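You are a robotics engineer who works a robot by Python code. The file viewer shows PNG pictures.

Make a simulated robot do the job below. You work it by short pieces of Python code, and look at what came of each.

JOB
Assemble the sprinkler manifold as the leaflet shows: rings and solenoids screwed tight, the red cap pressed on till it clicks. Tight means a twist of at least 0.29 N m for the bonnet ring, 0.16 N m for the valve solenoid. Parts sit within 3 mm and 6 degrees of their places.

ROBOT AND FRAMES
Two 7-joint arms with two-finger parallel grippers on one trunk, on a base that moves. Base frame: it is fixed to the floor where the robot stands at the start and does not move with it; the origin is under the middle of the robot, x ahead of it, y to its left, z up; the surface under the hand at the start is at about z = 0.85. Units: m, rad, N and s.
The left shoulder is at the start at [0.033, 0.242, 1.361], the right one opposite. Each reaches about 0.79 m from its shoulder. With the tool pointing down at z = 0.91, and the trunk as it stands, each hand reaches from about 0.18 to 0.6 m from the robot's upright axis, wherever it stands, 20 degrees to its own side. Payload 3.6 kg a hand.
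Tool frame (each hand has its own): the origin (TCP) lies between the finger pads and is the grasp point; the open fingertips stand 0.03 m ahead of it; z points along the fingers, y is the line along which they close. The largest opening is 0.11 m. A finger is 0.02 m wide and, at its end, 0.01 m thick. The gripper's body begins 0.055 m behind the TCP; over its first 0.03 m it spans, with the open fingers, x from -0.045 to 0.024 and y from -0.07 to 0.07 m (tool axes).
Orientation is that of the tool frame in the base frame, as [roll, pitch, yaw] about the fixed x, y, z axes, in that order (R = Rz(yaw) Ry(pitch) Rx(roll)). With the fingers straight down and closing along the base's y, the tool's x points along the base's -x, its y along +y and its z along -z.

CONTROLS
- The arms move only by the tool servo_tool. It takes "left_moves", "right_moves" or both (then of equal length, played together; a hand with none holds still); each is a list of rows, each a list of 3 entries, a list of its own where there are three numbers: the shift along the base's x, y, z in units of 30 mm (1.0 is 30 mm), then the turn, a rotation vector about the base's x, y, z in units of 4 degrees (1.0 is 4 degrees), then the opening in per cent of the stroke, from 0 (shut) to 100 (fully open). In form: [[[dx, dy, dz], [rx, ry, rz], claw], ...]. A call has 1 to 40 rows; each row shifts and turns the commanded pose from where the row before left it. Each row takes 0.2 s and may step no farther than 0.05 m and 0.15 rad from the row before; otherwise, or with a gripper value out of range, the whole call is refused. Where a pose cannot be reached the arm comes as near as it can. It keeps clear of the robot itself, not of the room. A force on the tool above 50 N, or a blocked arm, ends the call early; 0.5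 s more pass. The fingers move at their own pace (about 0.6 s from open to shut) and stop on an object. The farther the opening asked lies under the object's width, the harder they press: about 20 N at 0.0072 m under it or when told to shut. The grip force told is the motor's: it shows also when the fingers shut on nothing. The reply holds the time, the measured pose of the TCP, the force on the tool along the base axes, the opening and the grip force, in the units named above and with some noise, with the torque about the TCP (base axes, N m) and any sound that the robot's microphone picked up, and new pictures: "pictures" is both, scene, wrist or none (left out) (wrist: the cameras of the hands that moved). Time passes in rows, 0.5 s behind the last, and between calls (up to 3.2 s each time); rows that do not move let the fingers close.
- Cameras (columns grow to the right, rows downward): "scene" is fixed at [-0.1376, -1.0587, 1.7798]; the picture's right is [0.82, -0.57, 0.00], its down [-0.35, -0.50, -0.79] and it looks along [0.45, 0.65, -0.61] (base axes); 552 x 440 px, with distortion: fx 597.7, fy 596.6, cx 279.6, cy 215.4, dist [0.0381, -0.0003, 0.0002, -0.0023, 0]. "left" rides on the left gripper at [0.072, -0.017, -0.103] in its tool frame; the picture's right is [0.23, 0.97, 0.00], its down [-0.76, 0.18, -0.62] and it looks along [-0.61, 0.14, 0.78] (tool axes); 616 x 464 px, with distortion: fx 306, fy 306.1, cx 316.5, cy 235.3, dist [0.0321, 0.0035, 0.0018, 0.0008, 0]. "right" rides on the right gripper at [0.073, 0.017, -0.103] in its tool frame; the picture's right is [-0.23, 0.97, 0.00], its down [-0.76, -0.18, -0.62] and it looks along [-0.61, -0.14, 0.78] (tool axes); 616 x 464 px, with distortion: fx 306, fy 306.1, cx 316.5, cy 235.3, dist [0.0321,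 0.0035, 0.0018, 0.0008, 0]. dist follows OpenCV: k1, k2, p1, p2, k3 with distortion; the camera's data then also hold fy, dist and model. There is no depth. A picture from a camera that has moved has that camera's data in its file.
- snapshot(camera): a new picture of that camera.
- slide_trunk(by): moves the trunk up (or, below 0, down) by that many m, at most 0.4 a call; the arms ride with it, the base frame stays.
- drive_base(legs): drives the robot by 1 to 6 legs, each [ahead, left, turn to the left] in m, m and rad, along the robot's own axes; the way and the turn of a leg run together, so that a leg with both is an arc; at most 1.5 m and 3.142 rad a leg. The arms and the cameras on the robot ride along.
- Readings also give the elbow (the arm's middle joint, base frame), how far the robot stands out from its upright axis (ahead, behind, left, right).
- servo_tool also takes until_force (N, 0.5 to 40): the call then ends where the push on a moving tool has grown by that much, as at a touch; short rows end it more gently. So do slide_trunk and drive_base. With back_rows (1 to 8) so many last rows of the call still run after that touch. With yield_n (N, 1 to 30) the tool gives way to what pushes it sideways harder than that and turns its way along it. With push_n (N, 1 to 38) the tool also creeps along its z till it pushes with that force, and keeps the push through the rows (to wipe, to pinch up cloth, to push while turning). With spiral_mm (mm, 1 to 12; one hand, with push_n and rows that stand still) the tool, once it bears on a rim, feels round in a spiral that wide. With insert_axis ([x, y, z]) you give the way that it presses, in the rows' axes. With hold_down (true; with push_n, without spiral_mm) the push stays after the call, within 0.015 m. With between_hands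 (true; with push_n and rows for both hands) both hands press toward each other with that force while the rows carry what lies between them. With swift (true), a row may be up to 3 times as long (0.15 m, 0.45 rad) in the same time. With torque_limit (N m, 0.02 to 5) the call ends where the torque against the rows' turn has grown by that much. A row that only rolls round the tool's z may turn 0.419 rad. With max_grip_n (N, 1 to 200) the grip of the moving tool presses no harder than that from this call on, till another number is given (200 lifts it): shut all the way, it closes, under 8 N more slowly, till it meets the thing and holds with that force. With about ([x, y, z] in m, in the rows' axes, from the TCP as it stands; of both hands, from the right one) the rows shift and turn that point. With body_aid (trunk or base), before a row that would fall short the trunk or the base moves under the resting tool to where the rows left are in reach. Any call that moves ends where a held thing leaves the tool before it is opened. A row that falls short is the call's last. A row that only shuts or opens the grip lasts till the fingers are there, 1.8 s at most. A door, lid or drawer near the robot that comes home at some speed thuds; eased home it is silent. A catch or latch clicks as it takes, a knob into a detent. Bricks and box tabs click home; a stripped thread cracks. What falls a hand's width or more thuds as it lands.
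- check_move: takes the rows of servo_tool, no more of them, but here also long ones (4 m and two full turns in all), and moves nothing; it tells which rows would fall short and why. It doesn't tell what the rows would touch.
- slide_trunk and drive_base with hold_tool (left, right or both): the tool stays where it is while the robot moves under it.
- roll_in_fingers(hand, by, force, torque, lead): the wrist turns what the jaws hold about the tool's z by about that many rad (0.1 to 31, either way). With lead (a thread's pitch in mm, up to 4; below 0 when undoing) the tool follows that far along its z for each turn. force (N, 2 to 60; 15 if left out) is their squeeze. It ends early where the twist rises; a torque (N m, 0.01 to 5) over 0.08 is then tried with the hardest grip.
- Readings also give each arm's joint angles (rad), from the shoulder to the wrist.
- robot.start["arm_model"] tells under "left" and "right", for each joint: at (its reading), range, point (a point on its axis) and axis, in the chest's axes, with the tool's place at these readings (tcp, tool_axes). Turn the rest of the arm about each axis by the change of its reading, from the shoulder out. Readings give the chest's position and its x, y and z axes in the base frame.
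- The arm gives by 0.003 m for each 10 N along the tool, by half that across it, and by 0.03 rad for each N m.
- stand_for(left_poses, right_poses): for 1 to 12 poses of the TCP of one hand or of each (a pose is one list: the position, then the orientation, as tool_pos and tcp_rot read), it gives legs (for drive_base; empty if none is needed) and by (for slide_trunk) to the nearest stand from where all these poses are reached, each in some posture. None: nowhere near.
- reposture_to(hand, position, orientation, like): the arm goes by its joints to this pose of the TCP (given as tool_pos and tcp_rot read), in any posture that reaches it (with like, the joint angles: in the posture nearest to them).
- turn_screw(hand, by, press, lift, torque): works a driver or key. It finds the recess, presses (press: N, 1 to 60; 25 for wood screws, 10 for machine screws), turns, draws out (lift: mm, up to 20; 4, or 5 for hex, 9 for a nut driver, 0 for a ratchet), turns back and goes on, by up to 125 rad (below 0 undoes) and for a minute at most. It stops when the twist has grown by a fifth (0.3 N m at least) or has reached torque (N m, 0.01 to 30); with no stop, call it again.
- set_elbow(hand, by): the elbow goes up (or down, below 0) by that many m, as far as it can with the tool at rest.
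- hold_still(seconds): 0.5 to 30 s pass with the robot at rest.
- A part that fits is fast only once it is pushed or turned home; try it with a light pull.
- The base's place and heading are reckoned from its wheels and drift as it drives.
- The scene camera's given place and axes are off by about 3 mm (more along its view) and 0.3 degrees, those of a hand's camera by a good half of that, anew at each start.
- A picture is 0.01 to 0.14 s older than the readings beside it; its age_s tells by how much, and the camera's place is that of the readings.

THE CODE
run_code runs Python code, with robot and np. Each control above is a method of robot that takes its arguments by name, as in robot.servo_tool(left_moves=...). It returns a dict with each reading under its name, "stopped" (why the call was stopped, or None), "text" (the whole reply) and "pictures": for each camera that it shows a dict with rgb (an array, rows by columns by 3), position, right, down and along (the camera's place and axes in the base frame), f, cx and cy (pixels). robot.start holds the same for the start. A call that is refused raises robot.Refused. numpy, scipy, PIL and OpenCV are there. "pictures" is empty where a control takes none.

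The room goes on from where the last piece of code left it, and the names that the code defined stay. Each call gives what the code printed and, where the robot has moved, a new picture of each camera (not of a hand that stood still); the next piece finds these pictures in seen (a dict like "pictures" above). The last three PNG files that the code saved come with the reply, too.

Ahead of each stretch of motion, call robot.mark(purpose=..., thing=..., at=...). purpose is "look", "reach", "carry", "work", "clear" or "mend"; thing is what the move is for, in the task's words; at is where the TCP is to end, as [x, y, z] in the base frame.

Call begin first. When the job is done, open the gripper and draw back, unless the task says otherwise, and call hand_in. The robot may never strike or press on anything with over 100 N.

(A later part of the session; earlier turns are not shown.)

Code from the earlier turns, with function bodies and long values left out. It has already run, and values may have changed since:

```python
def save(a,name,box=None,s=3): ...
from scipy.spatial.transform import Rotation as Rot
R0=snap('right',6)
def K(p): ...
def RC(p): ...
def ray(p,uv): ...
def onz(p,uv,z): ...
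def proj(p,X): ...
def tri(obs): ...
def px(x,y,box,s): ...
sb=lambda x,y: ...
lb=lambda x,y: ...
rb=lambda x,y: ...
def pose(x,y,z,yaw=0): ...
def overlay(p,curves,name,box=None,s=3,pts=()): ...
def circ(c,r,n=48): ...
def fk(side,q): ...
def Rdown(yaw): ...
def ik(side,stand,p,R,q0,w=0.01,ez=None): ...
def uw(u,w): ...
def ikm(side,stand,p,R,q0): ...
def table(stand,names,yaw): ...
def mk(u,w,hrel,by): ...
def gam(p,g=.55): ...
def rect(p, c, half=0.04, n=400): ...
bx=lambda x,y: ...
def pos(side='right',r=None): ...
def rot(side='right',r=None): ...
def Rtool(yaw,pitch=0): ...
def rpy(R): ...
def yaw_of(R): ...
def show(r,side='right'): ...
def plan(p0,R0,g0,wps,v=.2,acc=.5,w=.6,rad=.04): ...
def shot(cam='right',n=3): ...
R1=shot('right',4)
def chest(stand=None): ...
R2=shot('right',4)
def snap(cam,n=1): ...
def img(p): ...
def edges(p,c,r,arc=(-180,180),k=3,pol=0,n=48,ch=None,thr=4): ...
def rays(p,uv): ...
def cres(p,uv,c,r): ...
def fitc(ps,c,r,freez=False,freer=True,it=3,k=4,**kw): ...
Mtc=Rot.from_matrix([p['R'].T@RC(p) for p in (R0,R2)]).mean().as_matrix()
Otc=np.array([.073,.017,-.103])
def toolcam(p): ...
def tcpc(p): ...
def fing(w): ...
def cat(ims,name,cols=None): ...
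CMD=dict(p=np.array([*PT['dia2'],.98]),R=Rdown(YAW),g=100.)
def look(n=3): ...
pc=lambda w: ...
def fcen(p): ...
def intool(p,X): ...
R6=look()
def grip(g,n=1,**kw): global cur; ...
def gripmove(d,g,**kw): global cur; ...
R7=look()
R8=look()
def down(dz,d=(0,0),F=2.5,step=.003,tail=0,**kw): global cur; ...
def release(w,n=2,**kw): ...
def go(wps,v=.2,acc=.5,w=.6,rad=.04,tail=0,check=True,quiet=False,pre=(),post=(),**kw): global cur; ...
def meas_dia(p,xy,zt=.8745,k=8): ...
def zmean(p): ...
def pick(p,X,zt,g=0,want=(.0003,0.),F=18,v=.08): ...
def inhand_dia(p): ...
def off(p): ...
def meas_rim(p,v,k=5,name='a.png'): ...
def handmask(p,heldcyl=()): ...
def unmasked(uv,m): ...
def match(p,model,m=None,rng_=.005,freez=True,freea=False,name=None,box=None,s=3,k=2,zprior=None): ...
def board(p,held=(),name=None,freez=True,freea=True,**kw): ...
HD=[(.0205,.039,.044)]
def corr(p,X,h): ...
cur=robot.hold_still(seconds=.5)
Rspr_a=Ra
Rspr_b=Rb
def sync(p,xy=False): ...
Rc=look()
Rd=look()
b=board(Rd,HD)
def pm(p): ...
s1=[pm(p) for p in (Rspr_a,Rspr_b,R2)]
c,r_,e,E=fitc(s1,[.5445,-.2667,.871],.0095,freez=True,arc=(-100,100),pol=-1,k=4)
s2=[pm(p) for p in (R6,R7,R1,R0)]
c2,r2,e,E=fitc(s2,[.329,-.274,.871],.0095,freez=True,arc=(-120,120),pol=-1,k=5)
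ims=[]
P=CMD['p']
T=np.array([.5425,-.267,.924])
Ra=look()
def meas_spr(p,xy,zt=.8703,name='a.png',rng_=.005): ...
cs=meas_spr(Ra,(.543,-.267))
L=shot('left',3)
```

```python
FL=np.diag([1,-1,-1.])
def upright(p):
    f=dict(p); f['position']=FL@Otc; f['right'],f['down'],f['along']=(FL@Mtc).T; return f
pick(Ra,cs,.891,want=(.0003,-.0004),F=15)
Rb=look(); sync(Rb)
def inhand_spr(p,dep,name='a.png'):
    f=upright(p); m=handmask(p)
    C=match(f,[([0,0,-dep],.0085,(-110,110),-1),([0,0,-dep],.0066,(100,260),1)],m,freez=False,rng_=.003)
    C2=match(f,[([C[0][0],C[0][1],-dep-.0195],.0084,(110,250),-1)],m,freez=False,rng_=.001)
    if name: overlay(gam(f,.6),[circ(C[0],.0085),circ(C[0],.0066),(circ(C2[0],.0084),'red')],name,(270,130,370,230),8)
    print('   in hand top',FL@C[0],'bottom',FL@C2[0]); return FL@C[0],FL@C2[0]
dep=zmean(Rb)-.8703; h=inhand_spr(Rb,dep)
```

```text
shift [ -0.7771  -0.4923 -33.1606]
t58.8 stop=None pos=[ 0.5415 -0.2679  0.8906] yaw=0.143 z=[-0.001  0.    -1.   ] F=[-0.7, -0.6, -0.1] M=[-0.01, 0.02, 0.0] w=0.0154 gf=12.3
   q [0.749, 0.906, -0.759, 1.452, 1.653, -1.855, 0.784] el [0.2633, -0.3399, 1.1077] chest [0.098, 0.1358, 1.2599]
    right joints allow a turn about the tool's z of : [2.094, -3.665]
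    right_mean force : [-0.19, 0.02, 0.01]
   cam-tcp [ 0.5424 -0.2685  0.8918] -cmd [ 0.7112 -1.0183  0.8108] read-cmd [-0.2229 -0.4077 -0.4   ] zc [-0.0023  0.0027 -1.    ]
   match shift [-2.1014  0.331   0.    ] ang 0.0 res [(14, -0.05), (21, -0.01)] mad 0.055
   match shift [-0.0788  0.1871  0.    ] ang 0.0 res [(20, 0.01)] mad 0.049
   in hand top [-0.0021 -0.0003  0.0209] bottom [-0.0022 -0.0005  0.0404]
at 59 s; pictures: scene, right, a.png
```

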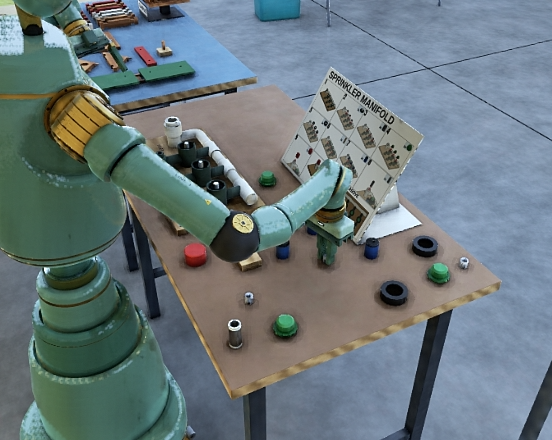

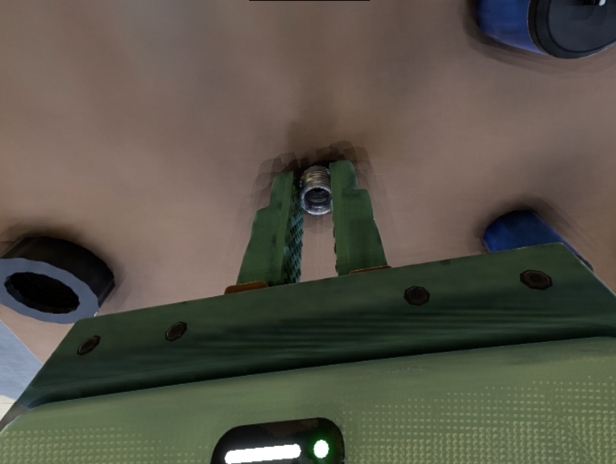

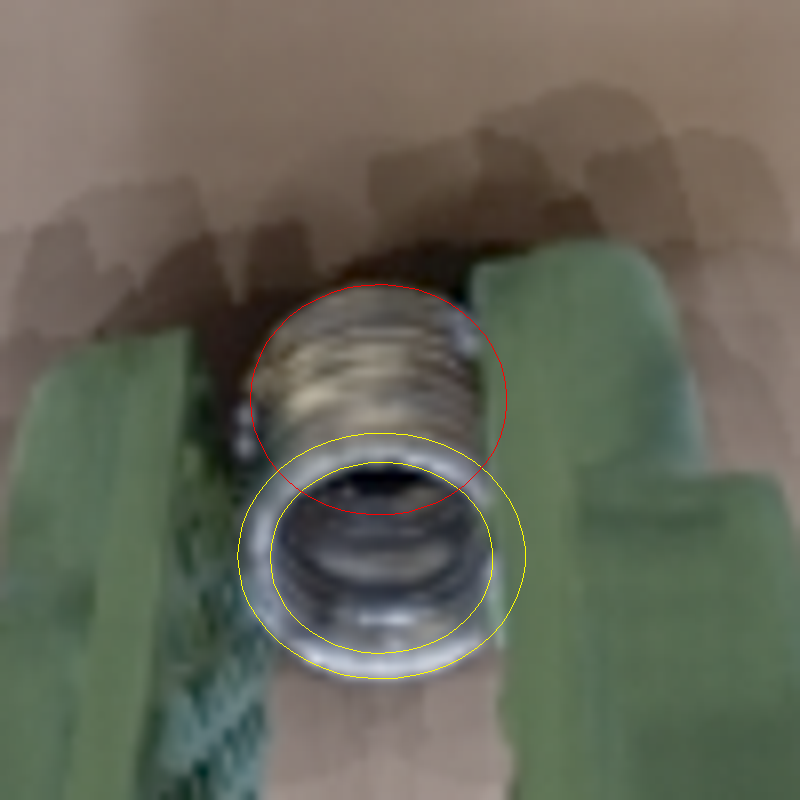

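```python
VP={'v1':np.array([.4405,.0553,.9255]),'v2':np.array([.4557,.1643,.9255]),'v3':np.array([.4709,.2733,.9255])}
def over(X,h,z,R=None):
    R=CMD['R'] if R is None else R; T=np.array([X[0],X[1],z])-R@np.array([h[0],h[1],0]); T[2]=z; return T
robot.mark(purpose='carry',thing='first spring onto the diaphragm pin',at=[0.469,0.273,0.957])
P=CMD['p']; T=over(VP['v3'],h[1],.978)-[.0008,0,0]
go([(P+[0,0,.065],None,0),([.50,-.03,1.005],None,0),(T+[0,0,.032],None,0),(T,None,0)],v=.24,rad=.025,tail=1)
Rc=look(); sync(Rc)
HS=[(.0088,.02,.041)]
def pinbase(p,b,n,held,name='b.png'):
    v=b[n]; c=np.array([v[0],v[1],v[2]-.0094])
    C=match(p,[(c,.006,(100,260),-1)],handmask(p,held),freez=False,rng_=.0015,name=name,box=(260,110,380,230),s=7)
    print('   pin off valve centre',(C[0]-c)*1000,'tool',intool(p,C[0])); return C[0]
b=board(Rc,HS,'a.png'); print(intool(Rc,b['v3'])); cp=pinbase(Rc,b,'v3',HS); h=inhand_spr(Rc,dep,None)
```

```text
t62.4 stop=None pos=[0.468  0.2736 0.9783] yaw=0.143 z=[-0.001  0.    -1.   ] F=[-0.1, 0.1, -0.5] M=[-0.03, 0.06, -0.01] w=0.0153 gf=11.7
   q [1.211, -0.244, -1.326, 1.229, 1.782, -2.149, 1.981] el [0.387, 0.0007, 1.1333] chest [0.0977, 0.1361, 1.2602]
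    right joints allow a turn about the tool's z of : [1.047, -4.887]
   cam-tcp [0.4683 0.2742 0.9787] -cmd [0.419  0.6941 0.7396] read-cmd [0.1311 0.0913 0.3   ] zc [-0.0007  0.0007 -1.    ]
   match shift [-0.728  -0.0465  0.0921] ang 0.0001 res [(72, 0.06), (39, -0.05)] mad 0.097
[-0.0018 -0.0012  0.0531]
   match shift [1.4371 0.2183 0.    ] ang 0.0 res [(29, 0.01)] mad 0.062
   pin off valve centre [1.4371 0.2183 0.    ] tool [-0.0032 -0.0012  0.0625]
   match shift [-2.1851  0.3626  0.    ] ang 0.0 res [(15, -0.05), (20, -0.01)] mad 0.051
   match shift [ 1.8759 -1.4691  0.    ] ang 0.0 res [(16, 0.1)] mad 0.536
   in hand top [-0.0022 -0.0004  0.0209] bottom [-0.0003  0.0011  0.0404]
at 62 s; pictures: scene, right, a.png, b.png
```

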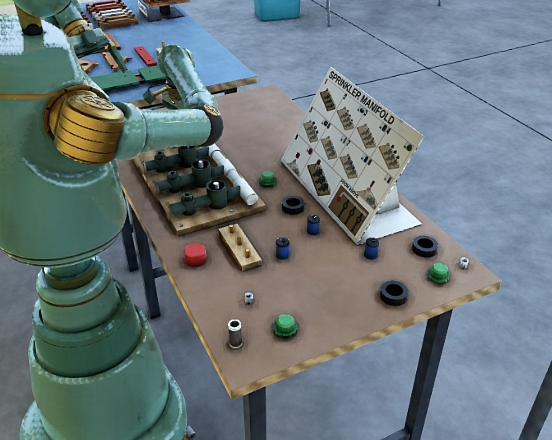

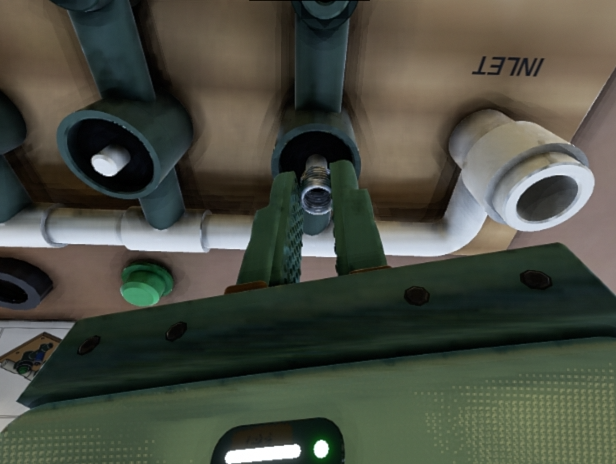

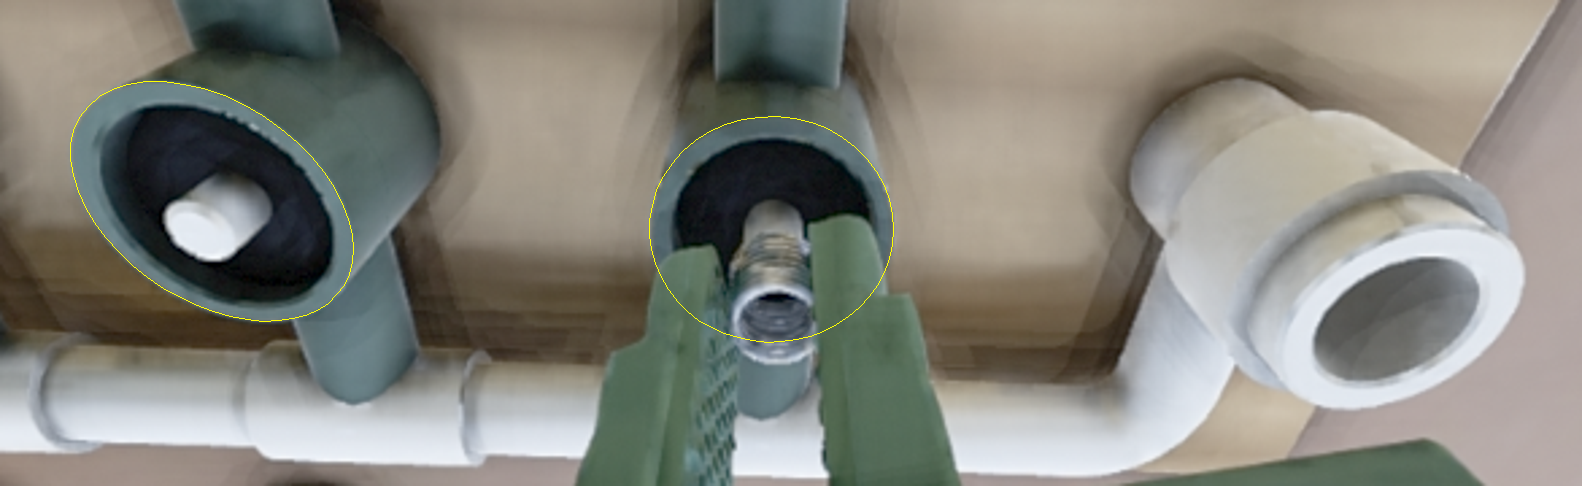

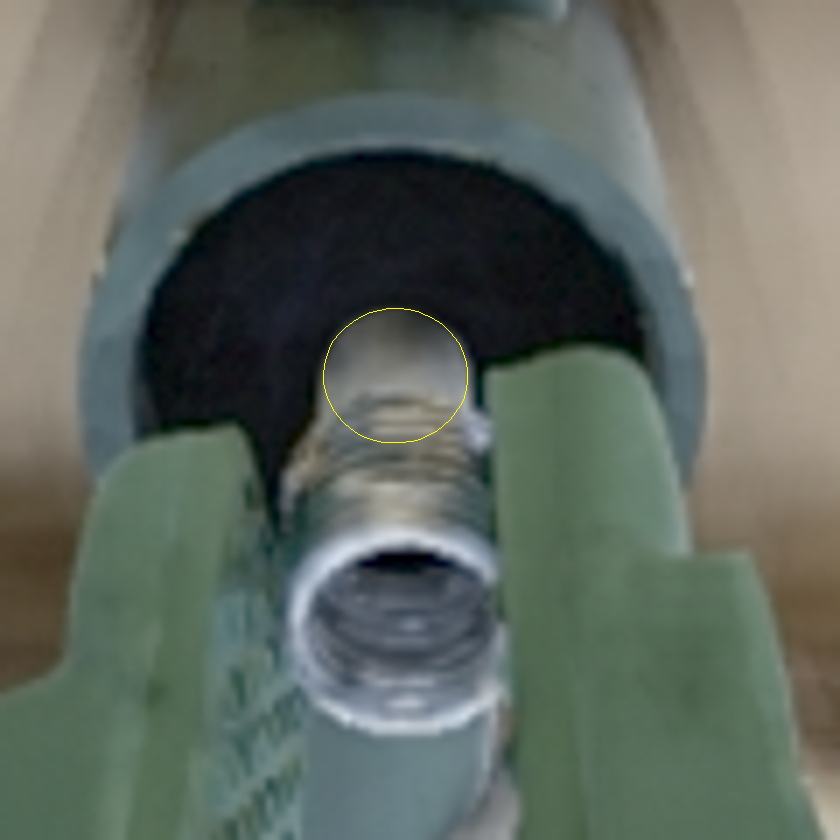

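```python
down(.025,(.0005,-.0006),F=3,step=.0025)
Rd=look(); sync(Rd); b=board(Rd,HS); print(intool(Rd,b['v3'])); inhand_spr(Rd,dep,'a.png')
L=shot('left',3); save(gam(L,.6)['rgb'][::-1,::-1],'b.png',(250,260,400,380),7)
```

```text
t64.9 stop=stopped in row 10 (right hand): the force on the tool changed by as much as was asked; the commanded pose now lies on the row's line, as far along as the tool got pos=[0.4691 0.2718 0.9572] yaw=0.143 z=[-0.001  0.    -1.   ] F=[-0.5, -0.2, 1.4] M=[0.04, -0.03, 0.03] w=0.0153 gf=10.9
   q [1.173, -0.241, -1.337, 1.21, 1.719, -2.101, 1.932] el [0.3807, -0.0035, 1.1257] chest [0.0977, 0.1361, 1.2602]
    right joints allow a turn about the tool's z of : [1.047, -4.887]
    stopped in row 10 (right hand) : the force on the tool changed by as much as was asked; the commanded pose now lies on the row's line, as far along as the tool got
   went [  1.1  -1.8 -21.1]
   cam-tcp [0.4698 0.273  0.9591] -cmd [1.408  0.0494 1.6625] read-cmd [ 0.7311 -1.1087 -0.2198] zc [-0.      0.0027 -1.    ]
   match shift [0.1398 0.5239 0.7119] ang 0.0003 res [(72, 0.05), (32, -0.01)] mad 0.085
[-0.0013  0.0006  0.0329]
   match shift [-2.2298  0.3397  0.    ] ang 0.0 res [(14, 0.12), (21, 0.05)] mad 0.056
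   match shift [-0.649   1.3792  0.    ] ang 0.0 res [(20, -0.05)] mad 0.306
   in hand top [-0.0022 -0.0003  0.0209] bottom [-0.0029 -0.0017  0.0404]
at 65 s; pictures: scene, right, a.png, b.png
```

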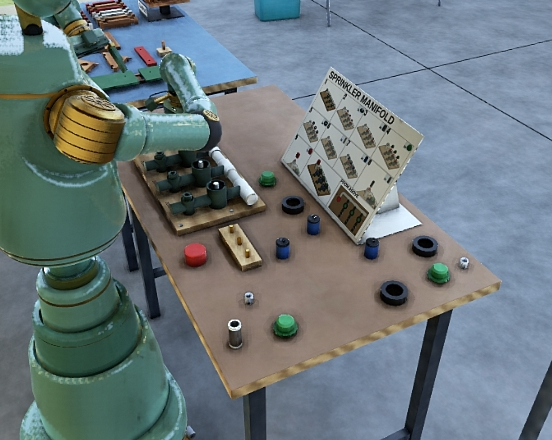

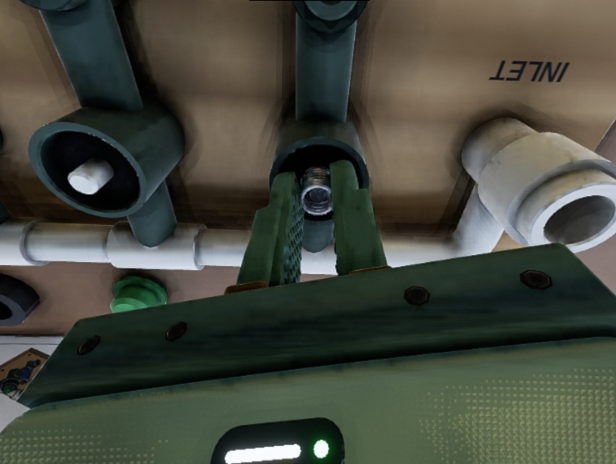

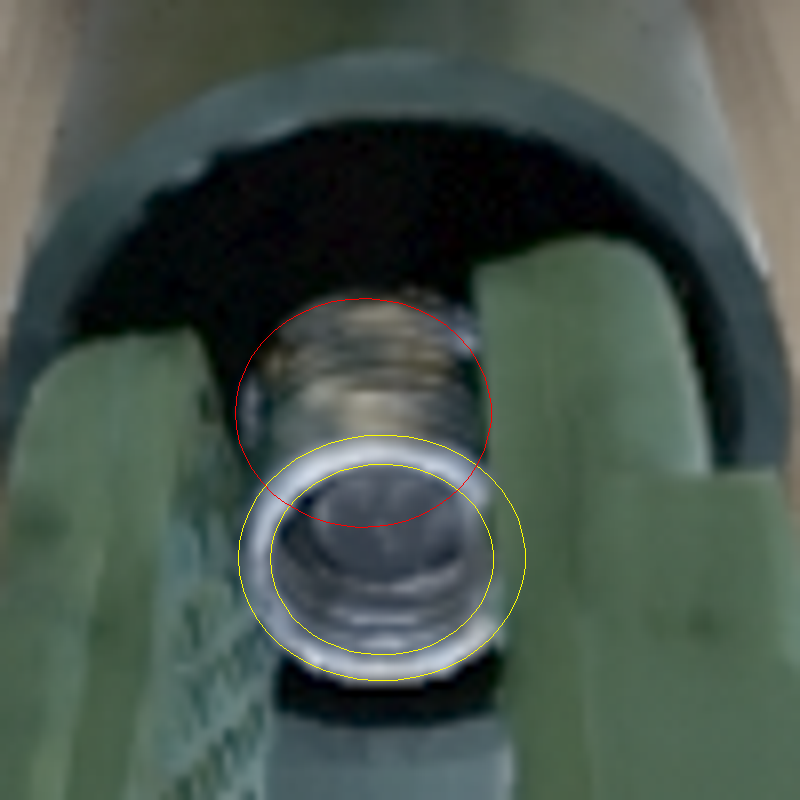

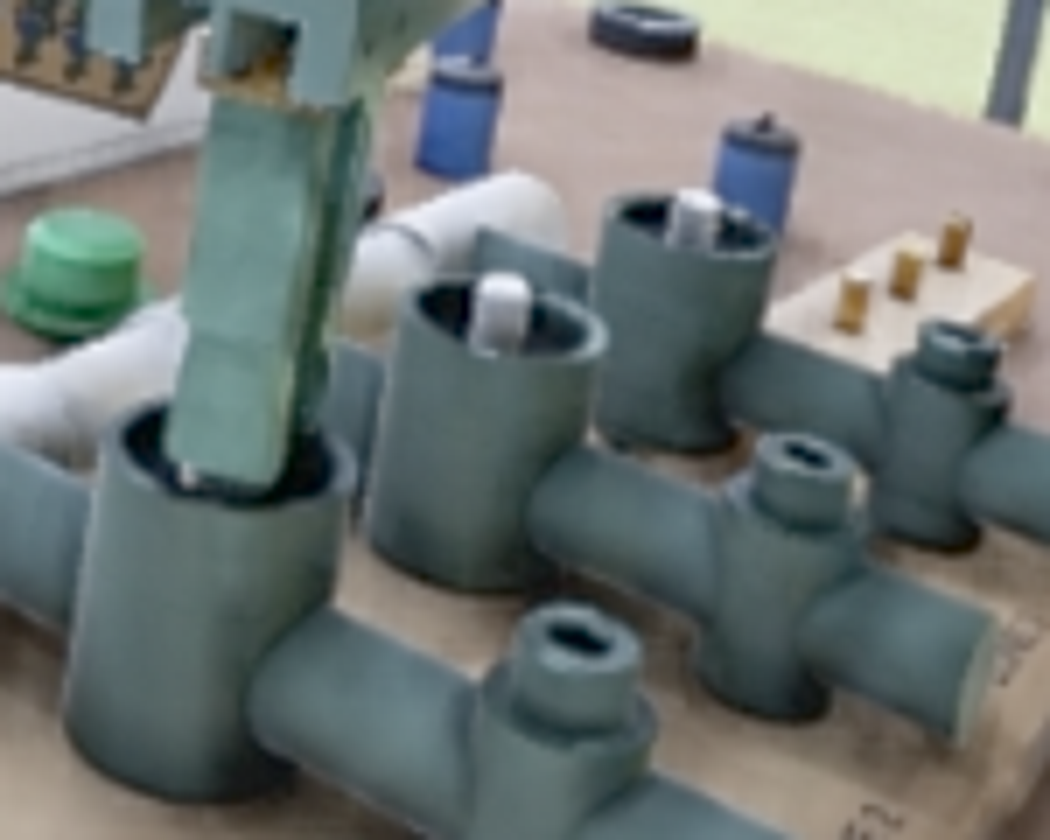

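```python
robot.mark(purpose='clear',thing='first spring',at=list(CMD['p']+[0,0,.03]))
grip(pc(.023),1)
robot.mark(purpose='reach',thing='second spring',at=[0.3285,-0.2745,0.891])
P=CMD['p']; T=np.array([.3280,-.2745,.922])
go([(P+[0,0,.04],None,pc(.023)),([.43,-.10,.985],None,pc(.03)),(T+[0,0,.03],None,pc(.03)),(T,None,pc(.03))],v=.22,rad=.04,tail=1)
Ra=look(); sync(Ra); cs=meas_spr(Ra,(.329,-.2745))
```

```text
t65.6 stop=None pos=[0.4692 0.2714 0.9571] yaw=0.143 z=[-0.001  0.    -1.   ] F=[-0.1, 0.0, 1.2] M=[0.02, -0.05, 0.02] w=0.0226 gf=0.0
   q [1.173, -0.239, -1.337, 1.21, 1.719, -2.103, 1.932] el [0.3807, -0.0035, 1.1257] chest [0.0977, 0.136, 1.2602]
    right joints allow a turn about the tool's z of : [1.047, -4.887]
    right_mean force : [-0.1, 0.04, 0.48]
t69.5 stop=None pos=[ 0.3282 -0.2748  0.9233] yaw=0.143 z=[-0.003 -0.001 -1.   ] F=[0.6, 0.5, 0.3] M=[-0.02, 0.02, 0.0] w=0.0291 gf=0.1
   q [0.518, 1.66, -1.065, 2.267, 1.536, -1.229, 0.934] el [0.1311, -0.4238, 1.2672] chest [0.0975, 0.1358, 1.2605]
    right joints allow a turn about the tool's z of : [1.92, -3.84]
   cam-tcp [ 0.3294 -0.2759  0.9225] -cmd [ 1.41   -1.4253  0.5005] read-cmd [ 0.2 -0.3  1.3] zc [-0.0027 -0.0004 -1.    ]
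   match shift [-0.4307  0.0156  0.    ] ang 0.0 res [(44, -0.05), (32, 0.0), (18, -0.41)] mad 0.114
   spring [ 0.3286 -0.2745  0.8703] tool [0.0005 0.0015 0.0522]
at 70 s; pictures: scene, right, a.png
```

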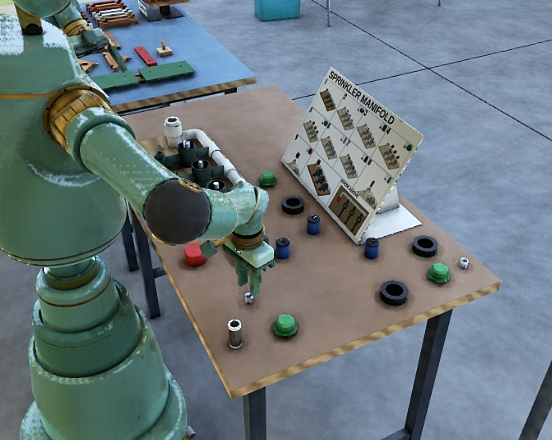

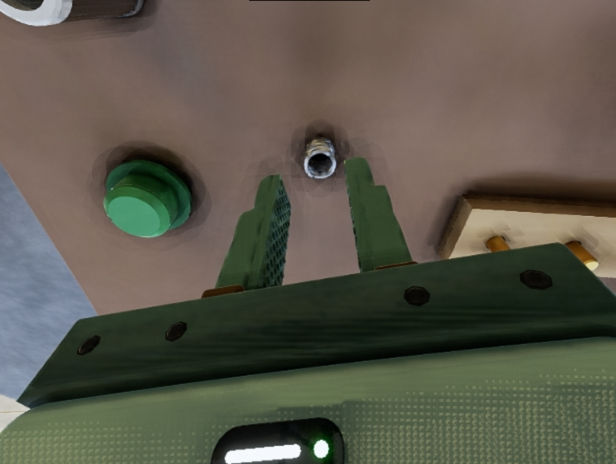

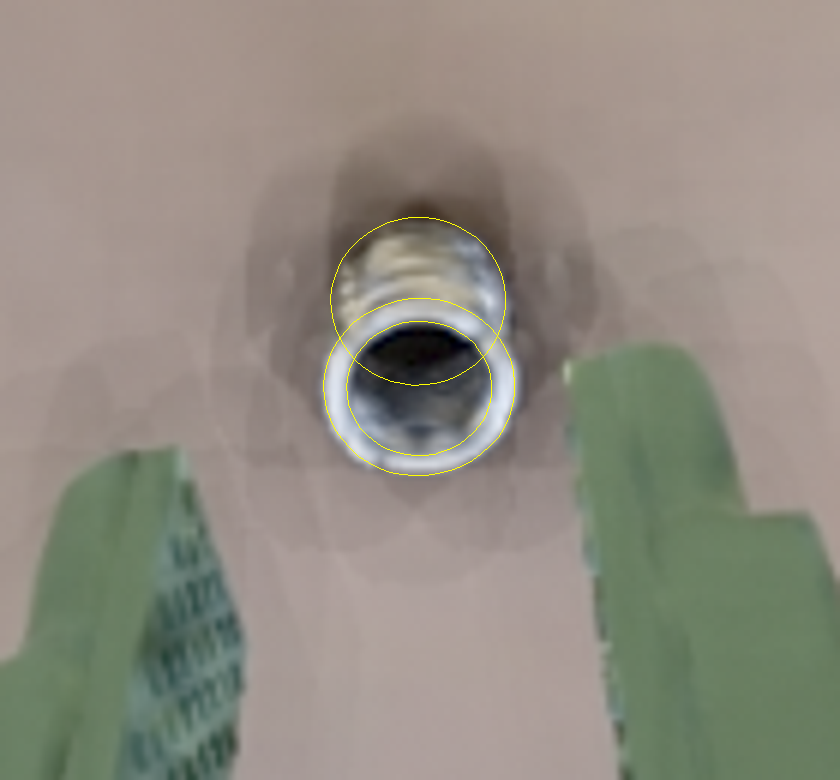

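```python
def lag(p,bias=(.0004,0.),k=.8): return k*(off(p)[:2]-np.array(bias))
def pick(p,X,zt,g=0,want=(.0003,-.0004),F=18,v=.08,nclose=2,ag=None):
    X=np.array(X,float); dzc=p['tc'][2]-zmean(p)
    o=intool(p,X); k=1-dzc/(o[2]-Otc[2]); o[:2]=Otc[:2]+(o[:2]-Otc[:2])*k; o[2]-=dzc
    axis=p['Rc']@o; dep=zt-X[2]; d=axis-p['Rc']@np.array([want[0],want[1],dep]); d[2]=zt-zmean(p); d[:2]+=lag(p)
    print('   shift',d*1000); P=CMD['p']+d
    return go([(P+[0,0,min(.02,-d[2]*.6)],None,ag),(P,None,None)],v=v,acc=.25,rad=.008,tail=1,post=[[[0,0,0],[0,0,0],g]]*nclose,max_grip_n=F)
pick(Ra,cs,.891,F=15)
Rb=look(); sync(Rb); dep=zmean(Rb)-.8703; h=inhand_spr(Rb,dep,'c.png')
assert 0.013<cur['right_grip_width']<0.018
robot.mark(purpose='carry',thing='second spring onto the diaphragm pin',at=[0.456,0.164,0.957])
P=CMD['p']; T=over(VP['v2'],h[0],.978)
go([(P+[0,0,.06],None,0),([.44,-.06,1.005],None,0),(T+[0,0,.032],None,0),(T,None,0)],v=.22,rad=.025,tail=1)
Rc=look(); sync(Rc)
def pinbase(p,b,n,held,name='b.png'):
    v=b[n]; c=np.array([v[0],v[1],v[2]-.0078])
    C=match(p,[(c,.006,(100,260),-1)],handmask(p,held),freez=False,rng_=.0015,name=name,box=(260,110,380,230),s=6)
    print('   pin off valve centre',(C[0]-c)*1000,'tool',intool(p,C[0])); return C[0]
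b=board(Rc,HS,'a.png'); print(intool(Rc,b['v2'])); cp=pinbase(Rc,b,'v2',HS); h=inhand_spr(Rc,dep,None)
```

```text
shift [ -0.032    1.186  -31.9002]
t71.5 stop=None pos=[ 0.3303 -0.2734  0.8915] yaw=0.143 z=[-0.003 -0.001 -1.   ] F=[0.8, 0.2, -0.6] M=[-0.01, 0.01, 0.0] w=0.0167 gf=13.1
   q [0.48, 1.587, -1.098, 2.21, 1.443, -1.192, 0.946] el [0.1394, -0.4206, 1.2441] chest [0.0976, 0.1357, 1.2605]
    right joints allow a turn about the tool's z of : [1.92, -3.84]
    right_mean force : [0.25, 0.18, -0.1]
   cam-tcp [ 0.3296 -0.2719  0.8913] -cmd [1.6805 1.4388 0.2593] read-cmd [ 2.332 -0.086  0.5  ] zc [-0.0032  0.0007 -1.    ]
   match shift [1.0141 0.3245 0.    ] ang 0.0 res [(16, -0.09), (27, -0.0)] mad 0.05
   match shift [-0.2447  0.0731  0.    ] ang 0.0 res [(20, -0.0)] mad 0.092
   in hand top [ 0.001  -0.0003  0.0211] bottom [ 0.0008 -0.0004  0.0406]
t74.9 stop=None pos=[0.4586 0.1665 0.9763] yaw=0.142 z=[-0.001 -0.002 -1.   ] F=[0.0, -1.1, 0.3] M=[0.0, 0.02, -0.02] w=0.0167 gf=13.3
   q [1.18, 0.119, -1.332, 1.679, 1.901, -2.227, 2.108] el [0.3994, -0.1131, 1.1209] chest [0.0979, 0.136, 1.2599]
    right joints allow a turn about the tool's z of : [1.047, -5.236]
   cam-tcp [0.4587 0.1657 0.9766] -cmd [ 2.0461  0.9069 -1.4182] read-cmd [ 1.9411  1.7371 -1.7   ] zc [-0.0016 -0.0003 -1.    ]
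   match shift [-0.1669  0.6577  0.0285] ang -0.0002 res [(40, -0.0), (72, -0.0), (72, 0.06)] mad 0.077
[ 0.0032 -0.0003  0.0511]
   match shift [ 0.644  -0.3078  0.    ] ang 0.0 res [(25, 0.0)] mad 0.058
   pin off valve centre [ 0.644  -0.3078  0.    ] tool [ 0.0026 -0.0006  0.0589]
   match shift [1.0031 0.324  0.    ] ang 0.0 res [(16, -0.06), (27, -0.01)] mad 0.051
   match shift [ 1.3228 -0.877   0.    ] ang 0.0 res [(21, -0.0)] mad 0.085
   in hand top [ 0.001  -0.0003  0.0211] bottom [0.0023 0.0006 0.0406]
at 75 s; pictures: scene, right, c.png, a.png, b.png
```

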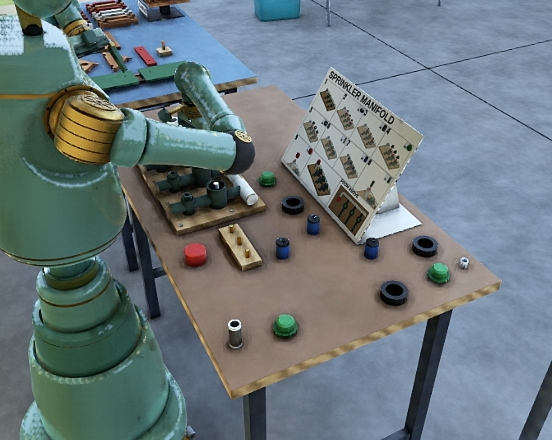

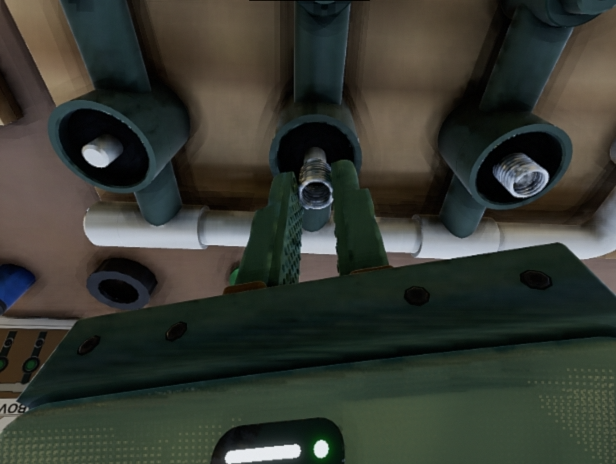

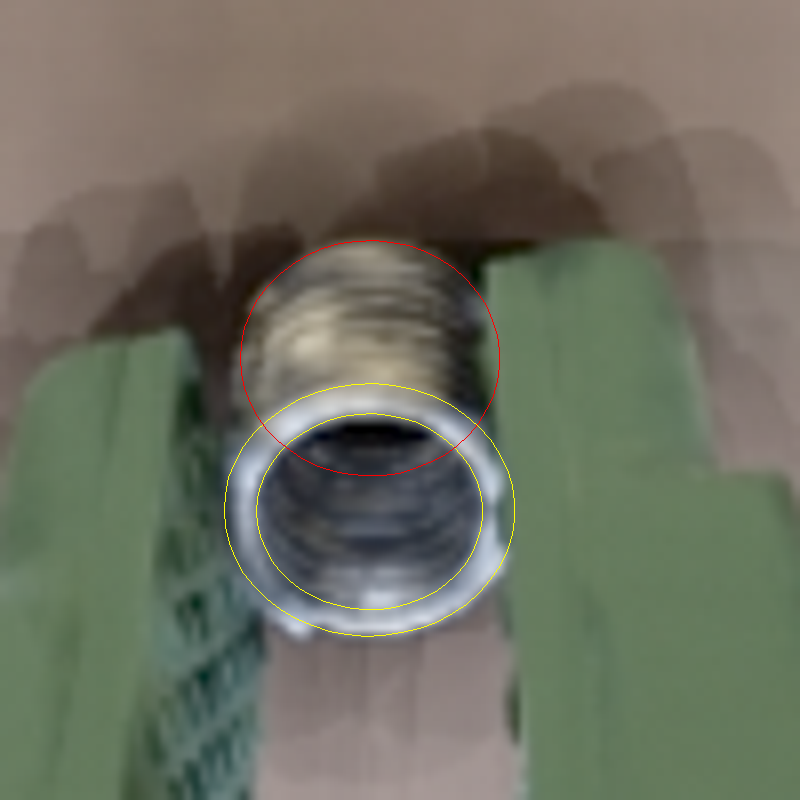

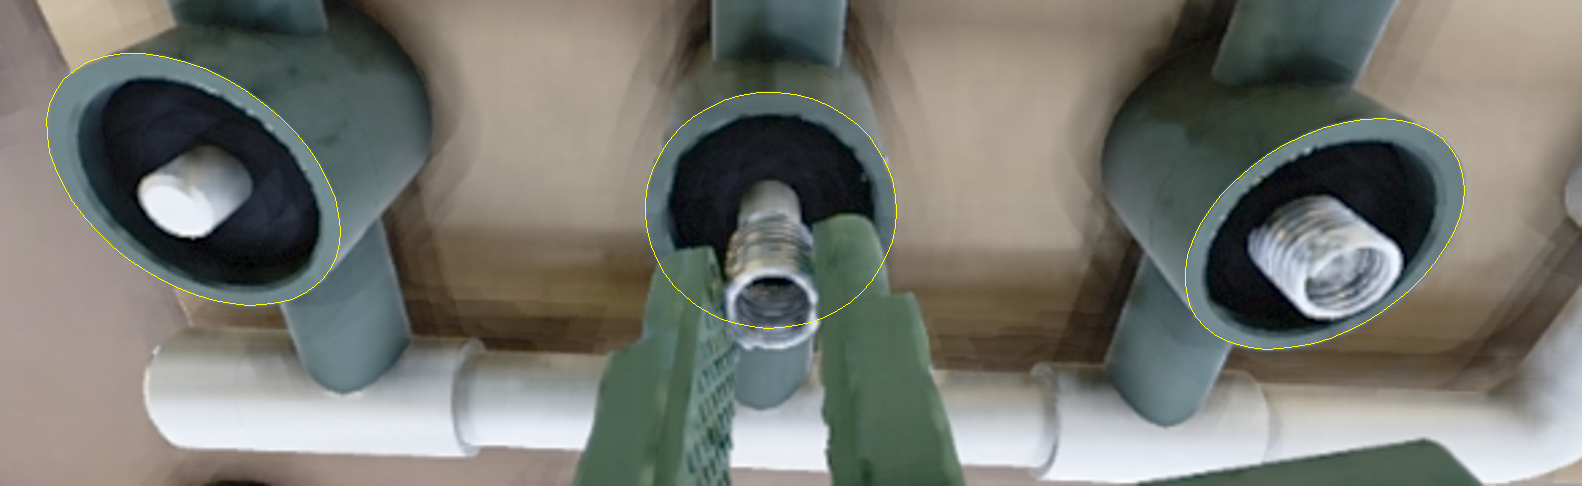

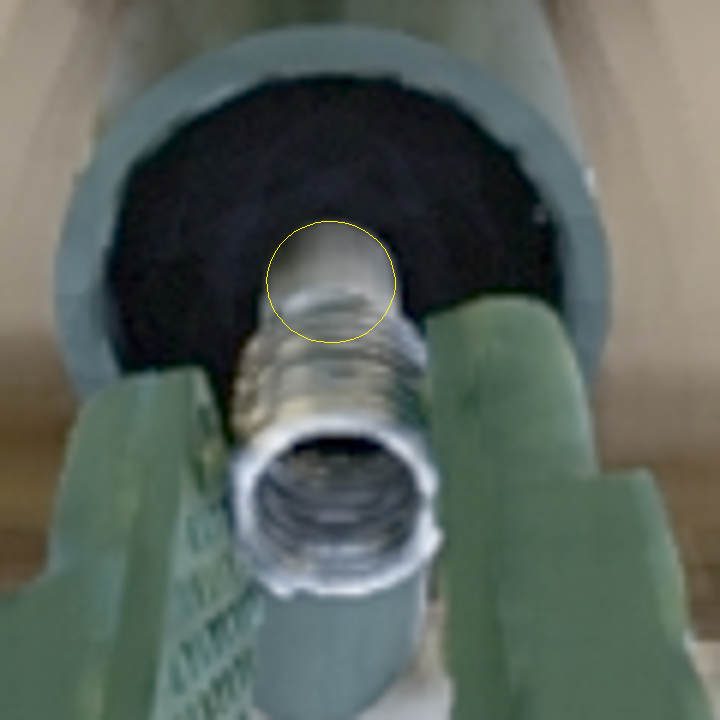

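```python
down(.023,corr(Rc,cp,(.0009,-.0003))+lag(Rc,k=.45),F=3,step=.0025)
Rd=look(); sync(Rd); b=board(Rd,HS); print(intool(Rd,b['v2'])); inhand_spr(Rd,dep,'a.png');
```

```text
corr [-1.5845 -0.5771]
t77.6 stop=stopped in row 10 (right hand): the force on the tool changed by as much as was asked; the commanded pose now lies on the row's line, as far along as the tool got pos=[0.4582 0.1646 0.9582] yaw=0.144 z=[-0.001  0.    -1.   ] F=[0.8, 1.1, 1.1] M=[0.05, -0.02, 0.03] w=0.0167 gf=13.0
   q [1.138, 0.122, -1.339, 1.667, 1.836, -2.196, 2.068] el [0.3929, -0.1145, 1.1066] chest [0.0977, 0.1359, 1.2599]
    right joints allow a turn about the tool's z of : [1.047, -5.236]
    stopped in row 10 (right hand) : the force on the tool changed by as much as was asked; the commanded pose now lies on the row's line, as far along as the tool got
   went [ -0.4  -1.9 -18.1]
   cam-tcp [0.4582 0.1637 0.9579] -cmd [ 2.4572 -1.0589 -0.4308] read-cmd [ 2.4085 -0.1806 -0.1409] zc [-0.0011  0.0007 -1.    ]
   match shift [ 0.3192  0.146  -0.4489] ang -0.0008 res [(36, -0.0), (72, -0.05), (66, 0.06)] mad 0.071
[0.0021 0.001  0.0329]
   match shift [0.9068 0.254  0.    ] ang 0.0 res [(15, 0.06), (27, 0.0)] mad 0.051
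   match shift [-1.5386 -0.1886  0.    ] ang 0.0 res [(21, -0.0)] mad 0.416
   in hand top [ 0.0009 -0.0003  0.0211] bottom [-0.0006 -0.0001  0.0406]
at 78 s; pictures: scene, right, a.png
```

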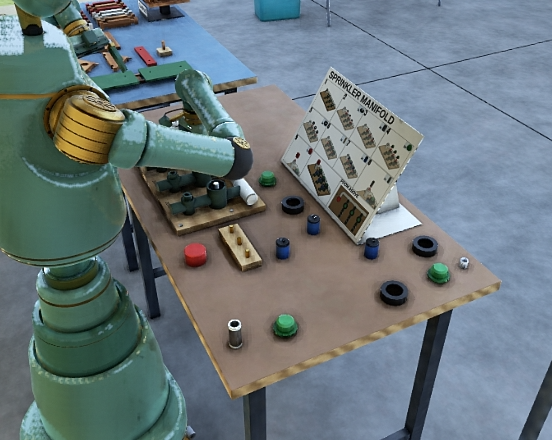

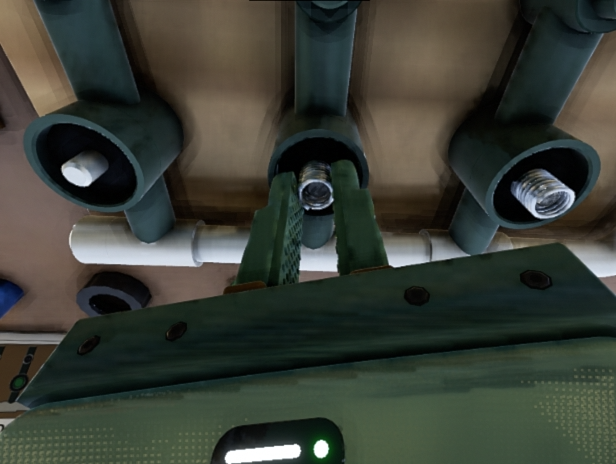

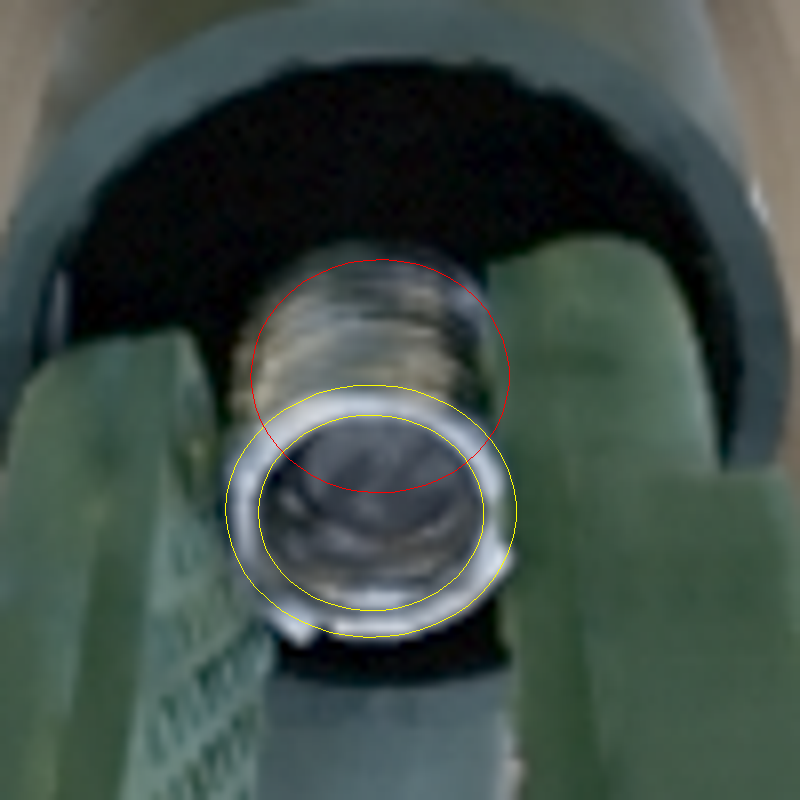

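```python
robot.mark(purpose='clear',thing='second spring',at=[.455,.08,1.02])
grip(pc(.024),1)
P=CMD['p']
go([(P+[0,0,.05],None,pc(.024)),([.452,.08,1.02],None,pc(.03))],v=.15,rad=.03,tail=0)
Rz=look(); sync(Rz,True)
print(cur['stands out'],cur['robot x, y, heading'])
S=shot('scene',2); L=shot('left',2)
ax=np.array([.0673,.1324,0])
leg=[np.array([[*uw(u,w),0],[*uw(u,w),.8]]) for u in(.055,.1) for w in(-.322,-.367)]
overlay(gam(S,.7),[circ(ax+[0,0,z],r) for z,r in [(.1,.27),(.1,.325),(.3,.2),(.9,.15)]]+leg,'a.png',(0,180,330,440),4)
save(gam(L,.7)['rgb'][::-1,::-1],'b.png',s=2)
```

```text
t78.2 stop=None pos=[0.4579 0.1643 0.9583] yaw=0.144 z=[-0.001 -0.002 -1.   ] F=[-0.5, -0.2, -0.8] M=[0.02, 0.04, -0.03] w=0.0235 gf=0.1
   q [1.14, 0.124, -1.339, 1.669, 1.838, -2.196, 2.07] el [0.3922, -0.1154, 1.1073] chest [0.0979, 0.136, 1.2599]
    right joints allow a turn about the tool's z of : [1.047, -5.236]
    right_mean force : [0.11, -0.05, -0.16]
t80.4 stop=None pos=[0.454  0.0796 1.0198] yaw=0.143 z=[-0.     0.001 -1.   ] F=[-0.5, -0.7, 0.3] M=[0.0, 0.02, 0.02] w=0.0297 gf=0.0
   q [1.283, 0.396, -1.318, 1.95, 2.079, -2.238, 2.138] el [0.399, -0.2002, 1.1555] chest [0.0977, 0.1359, 1.2606]
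    right joints allow a turn about the tool's z of : [1.047, -5.411]
   cam-tcp [0.4535 0.0793 1.0199] -cmd [ 1.4502 -0.6663 -0.1108] read-cmd [ 2.  -0.4 -0.2] zc [-0.0002 -0.0007 -1.    ]
[0.446, 0.325, 0.592, 0.398] [0.0673, 0.1324, -0.0]
at 80 s; pictures: scene, right, a.png, b.png
```

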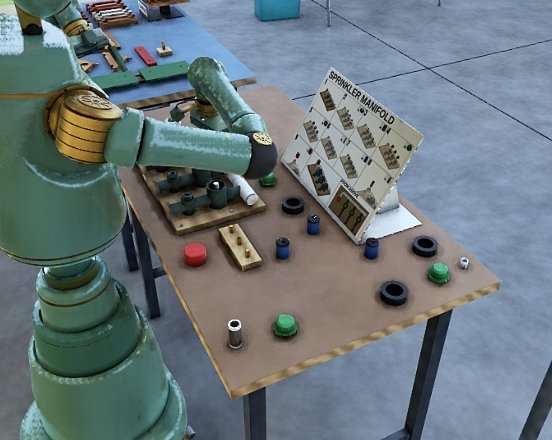

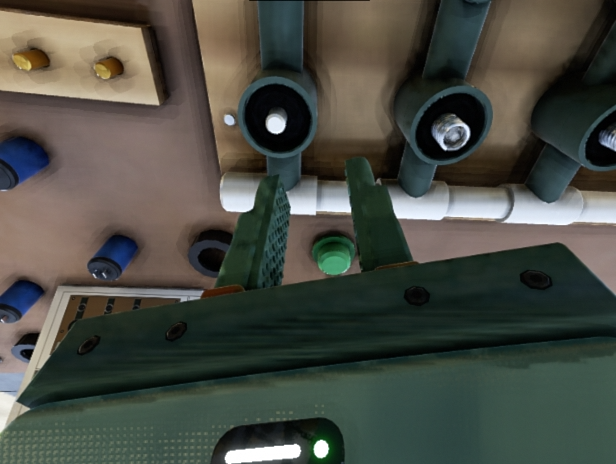

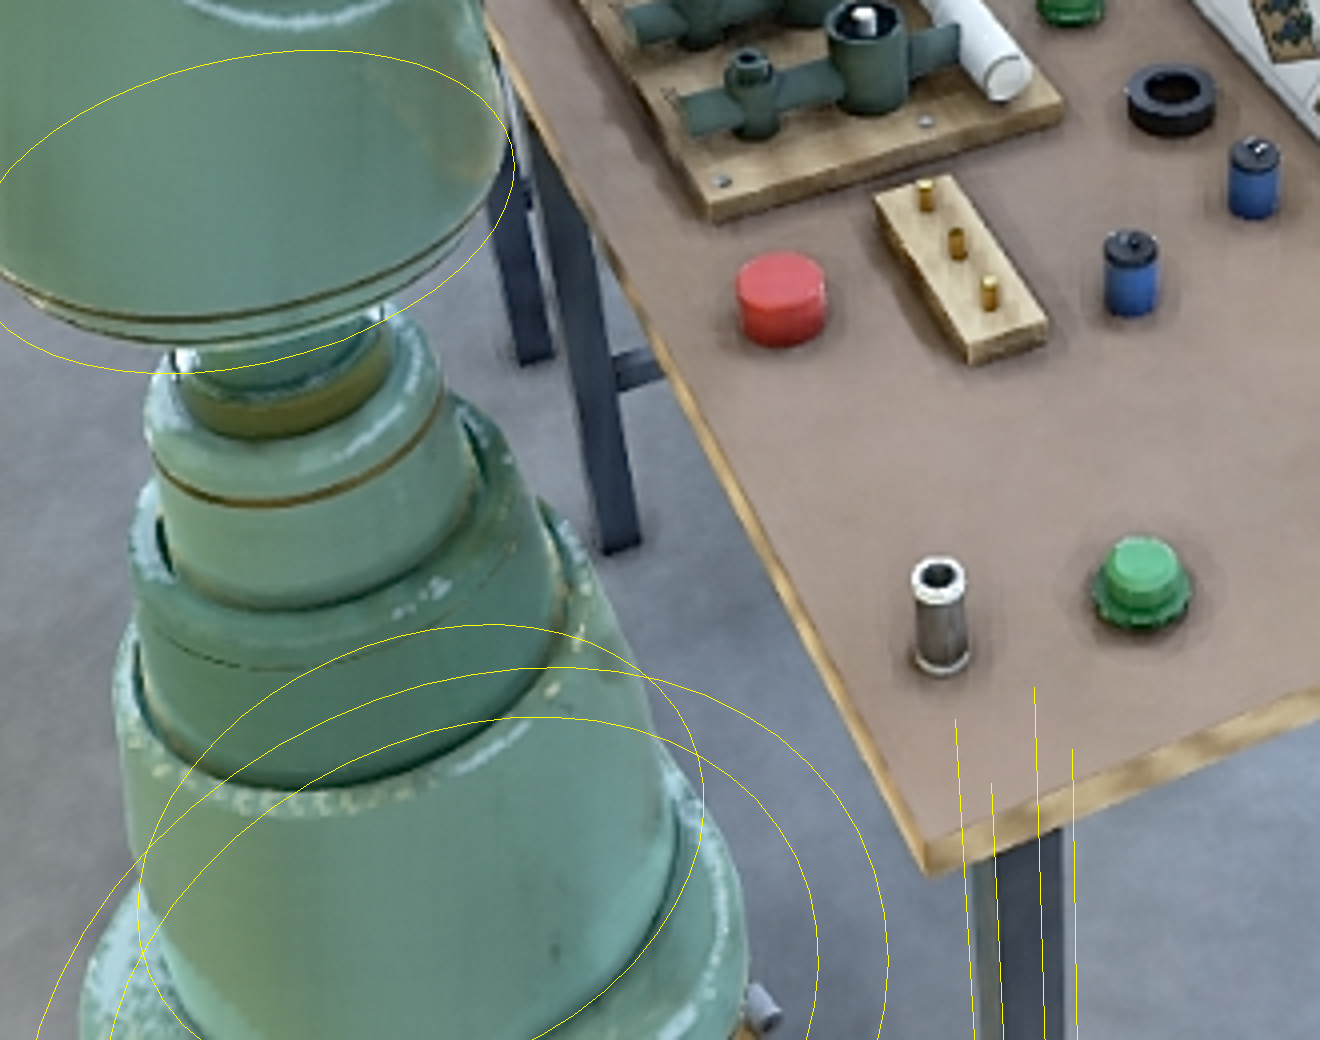

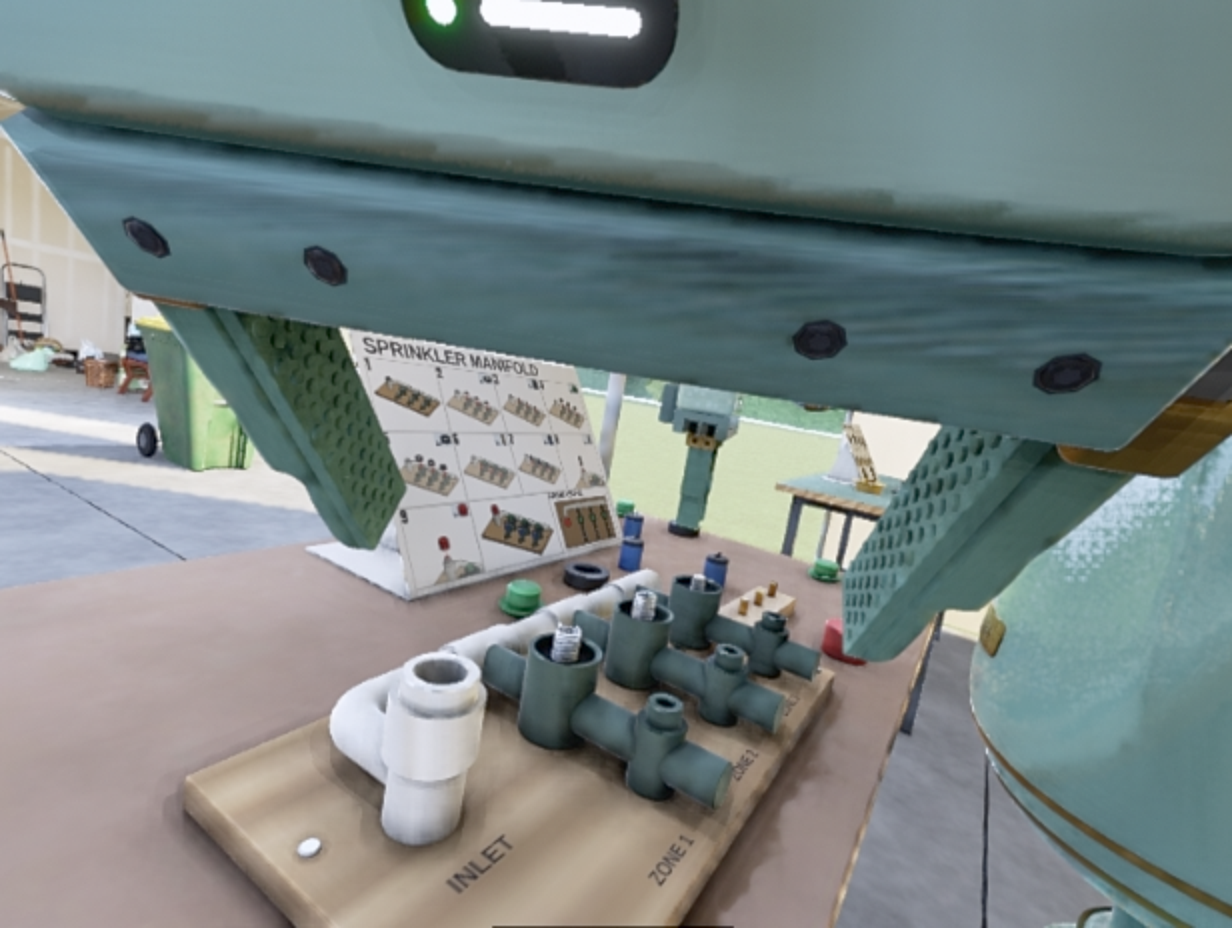

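```python
def drive_to(x,y,h,**kw):
    global cur
    x0,y0,h0=cur['robot x, y, heading']; th=h-h0; d=Rot.from_euler('z',-h0).apply([x-x0,y-y0,0])[:2]
    if abs(th)>1e-3:
        Vm=np.array([[np.sin(th),-(1-np.cos(th))],[1-np.cos(th),np.sin(th)]])/th; d=np.linalg.solve(Vm,d)
    print('   leg',d,th)
    r=robot.drive_base(legs=[[float(d[0]),float(d[1]),float(th)]],**kw); cur=r; show(r); print('   base',r['robot x, y, heading'],r['stands out'])
    CMD['p']=pos().copy(); CMD['R']=Rot.from_euler('z',r['robot x, y, heading'][2]-h0).as_matrix()@CMD['R']
    return r
robot.mark(purpose='reach',thing='third spring',at=[0.785,-0.452,0.89])
xy=uw(-.175,-.03); drive_to(xy[0],xy[1],np.radians(35))
Ra=look(); b=board(Ra,(),'a.png',rng_=.012); print(b)
```

```text
leg [-0.0645 -0.1604] 0.6108652381980153
t82.8 stop=None pos=[0.3977 0.1517 1.0196] yaw=0.779 z=[ 0.     0.001 -1.   ] F=[0.1, 0.7, -0.1] M=[0.01, 0.01, -0.01] w=0.0297 gf=0.1
   q [1.283, 0.394, -1.318, 1.95, 2.079, -2.238, 2.138] el [0.5229, -0.1049, 1.1575] chest [0.0795, -0.0131, 1.2622]
   base [0.0528, -0.0336, 0.633] [0.446, 0.287, 0.591, 0.399]
   cam-tcp [0.3991 0.1531 1.02  ] -cmd [1.4204 1.4135 0.4037] read-cmd [0. 0. 0.] zc [ 0.0015  0.0027 -1.    ]
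   match shift [-0.7055  4.8131  0.6796] ang 0.0078 res [(41, 0.09), (72, -0.0)] mad 0.122
{'v2': array([0.455 , 0.1691, 0.9262]), 'v1': array([0.4407, 0.06  , 0.9262]), 'v3': array([0.4693, 0.2782, 0.9262])}
at 83 s; pictures: scene, right, left, a.png
```

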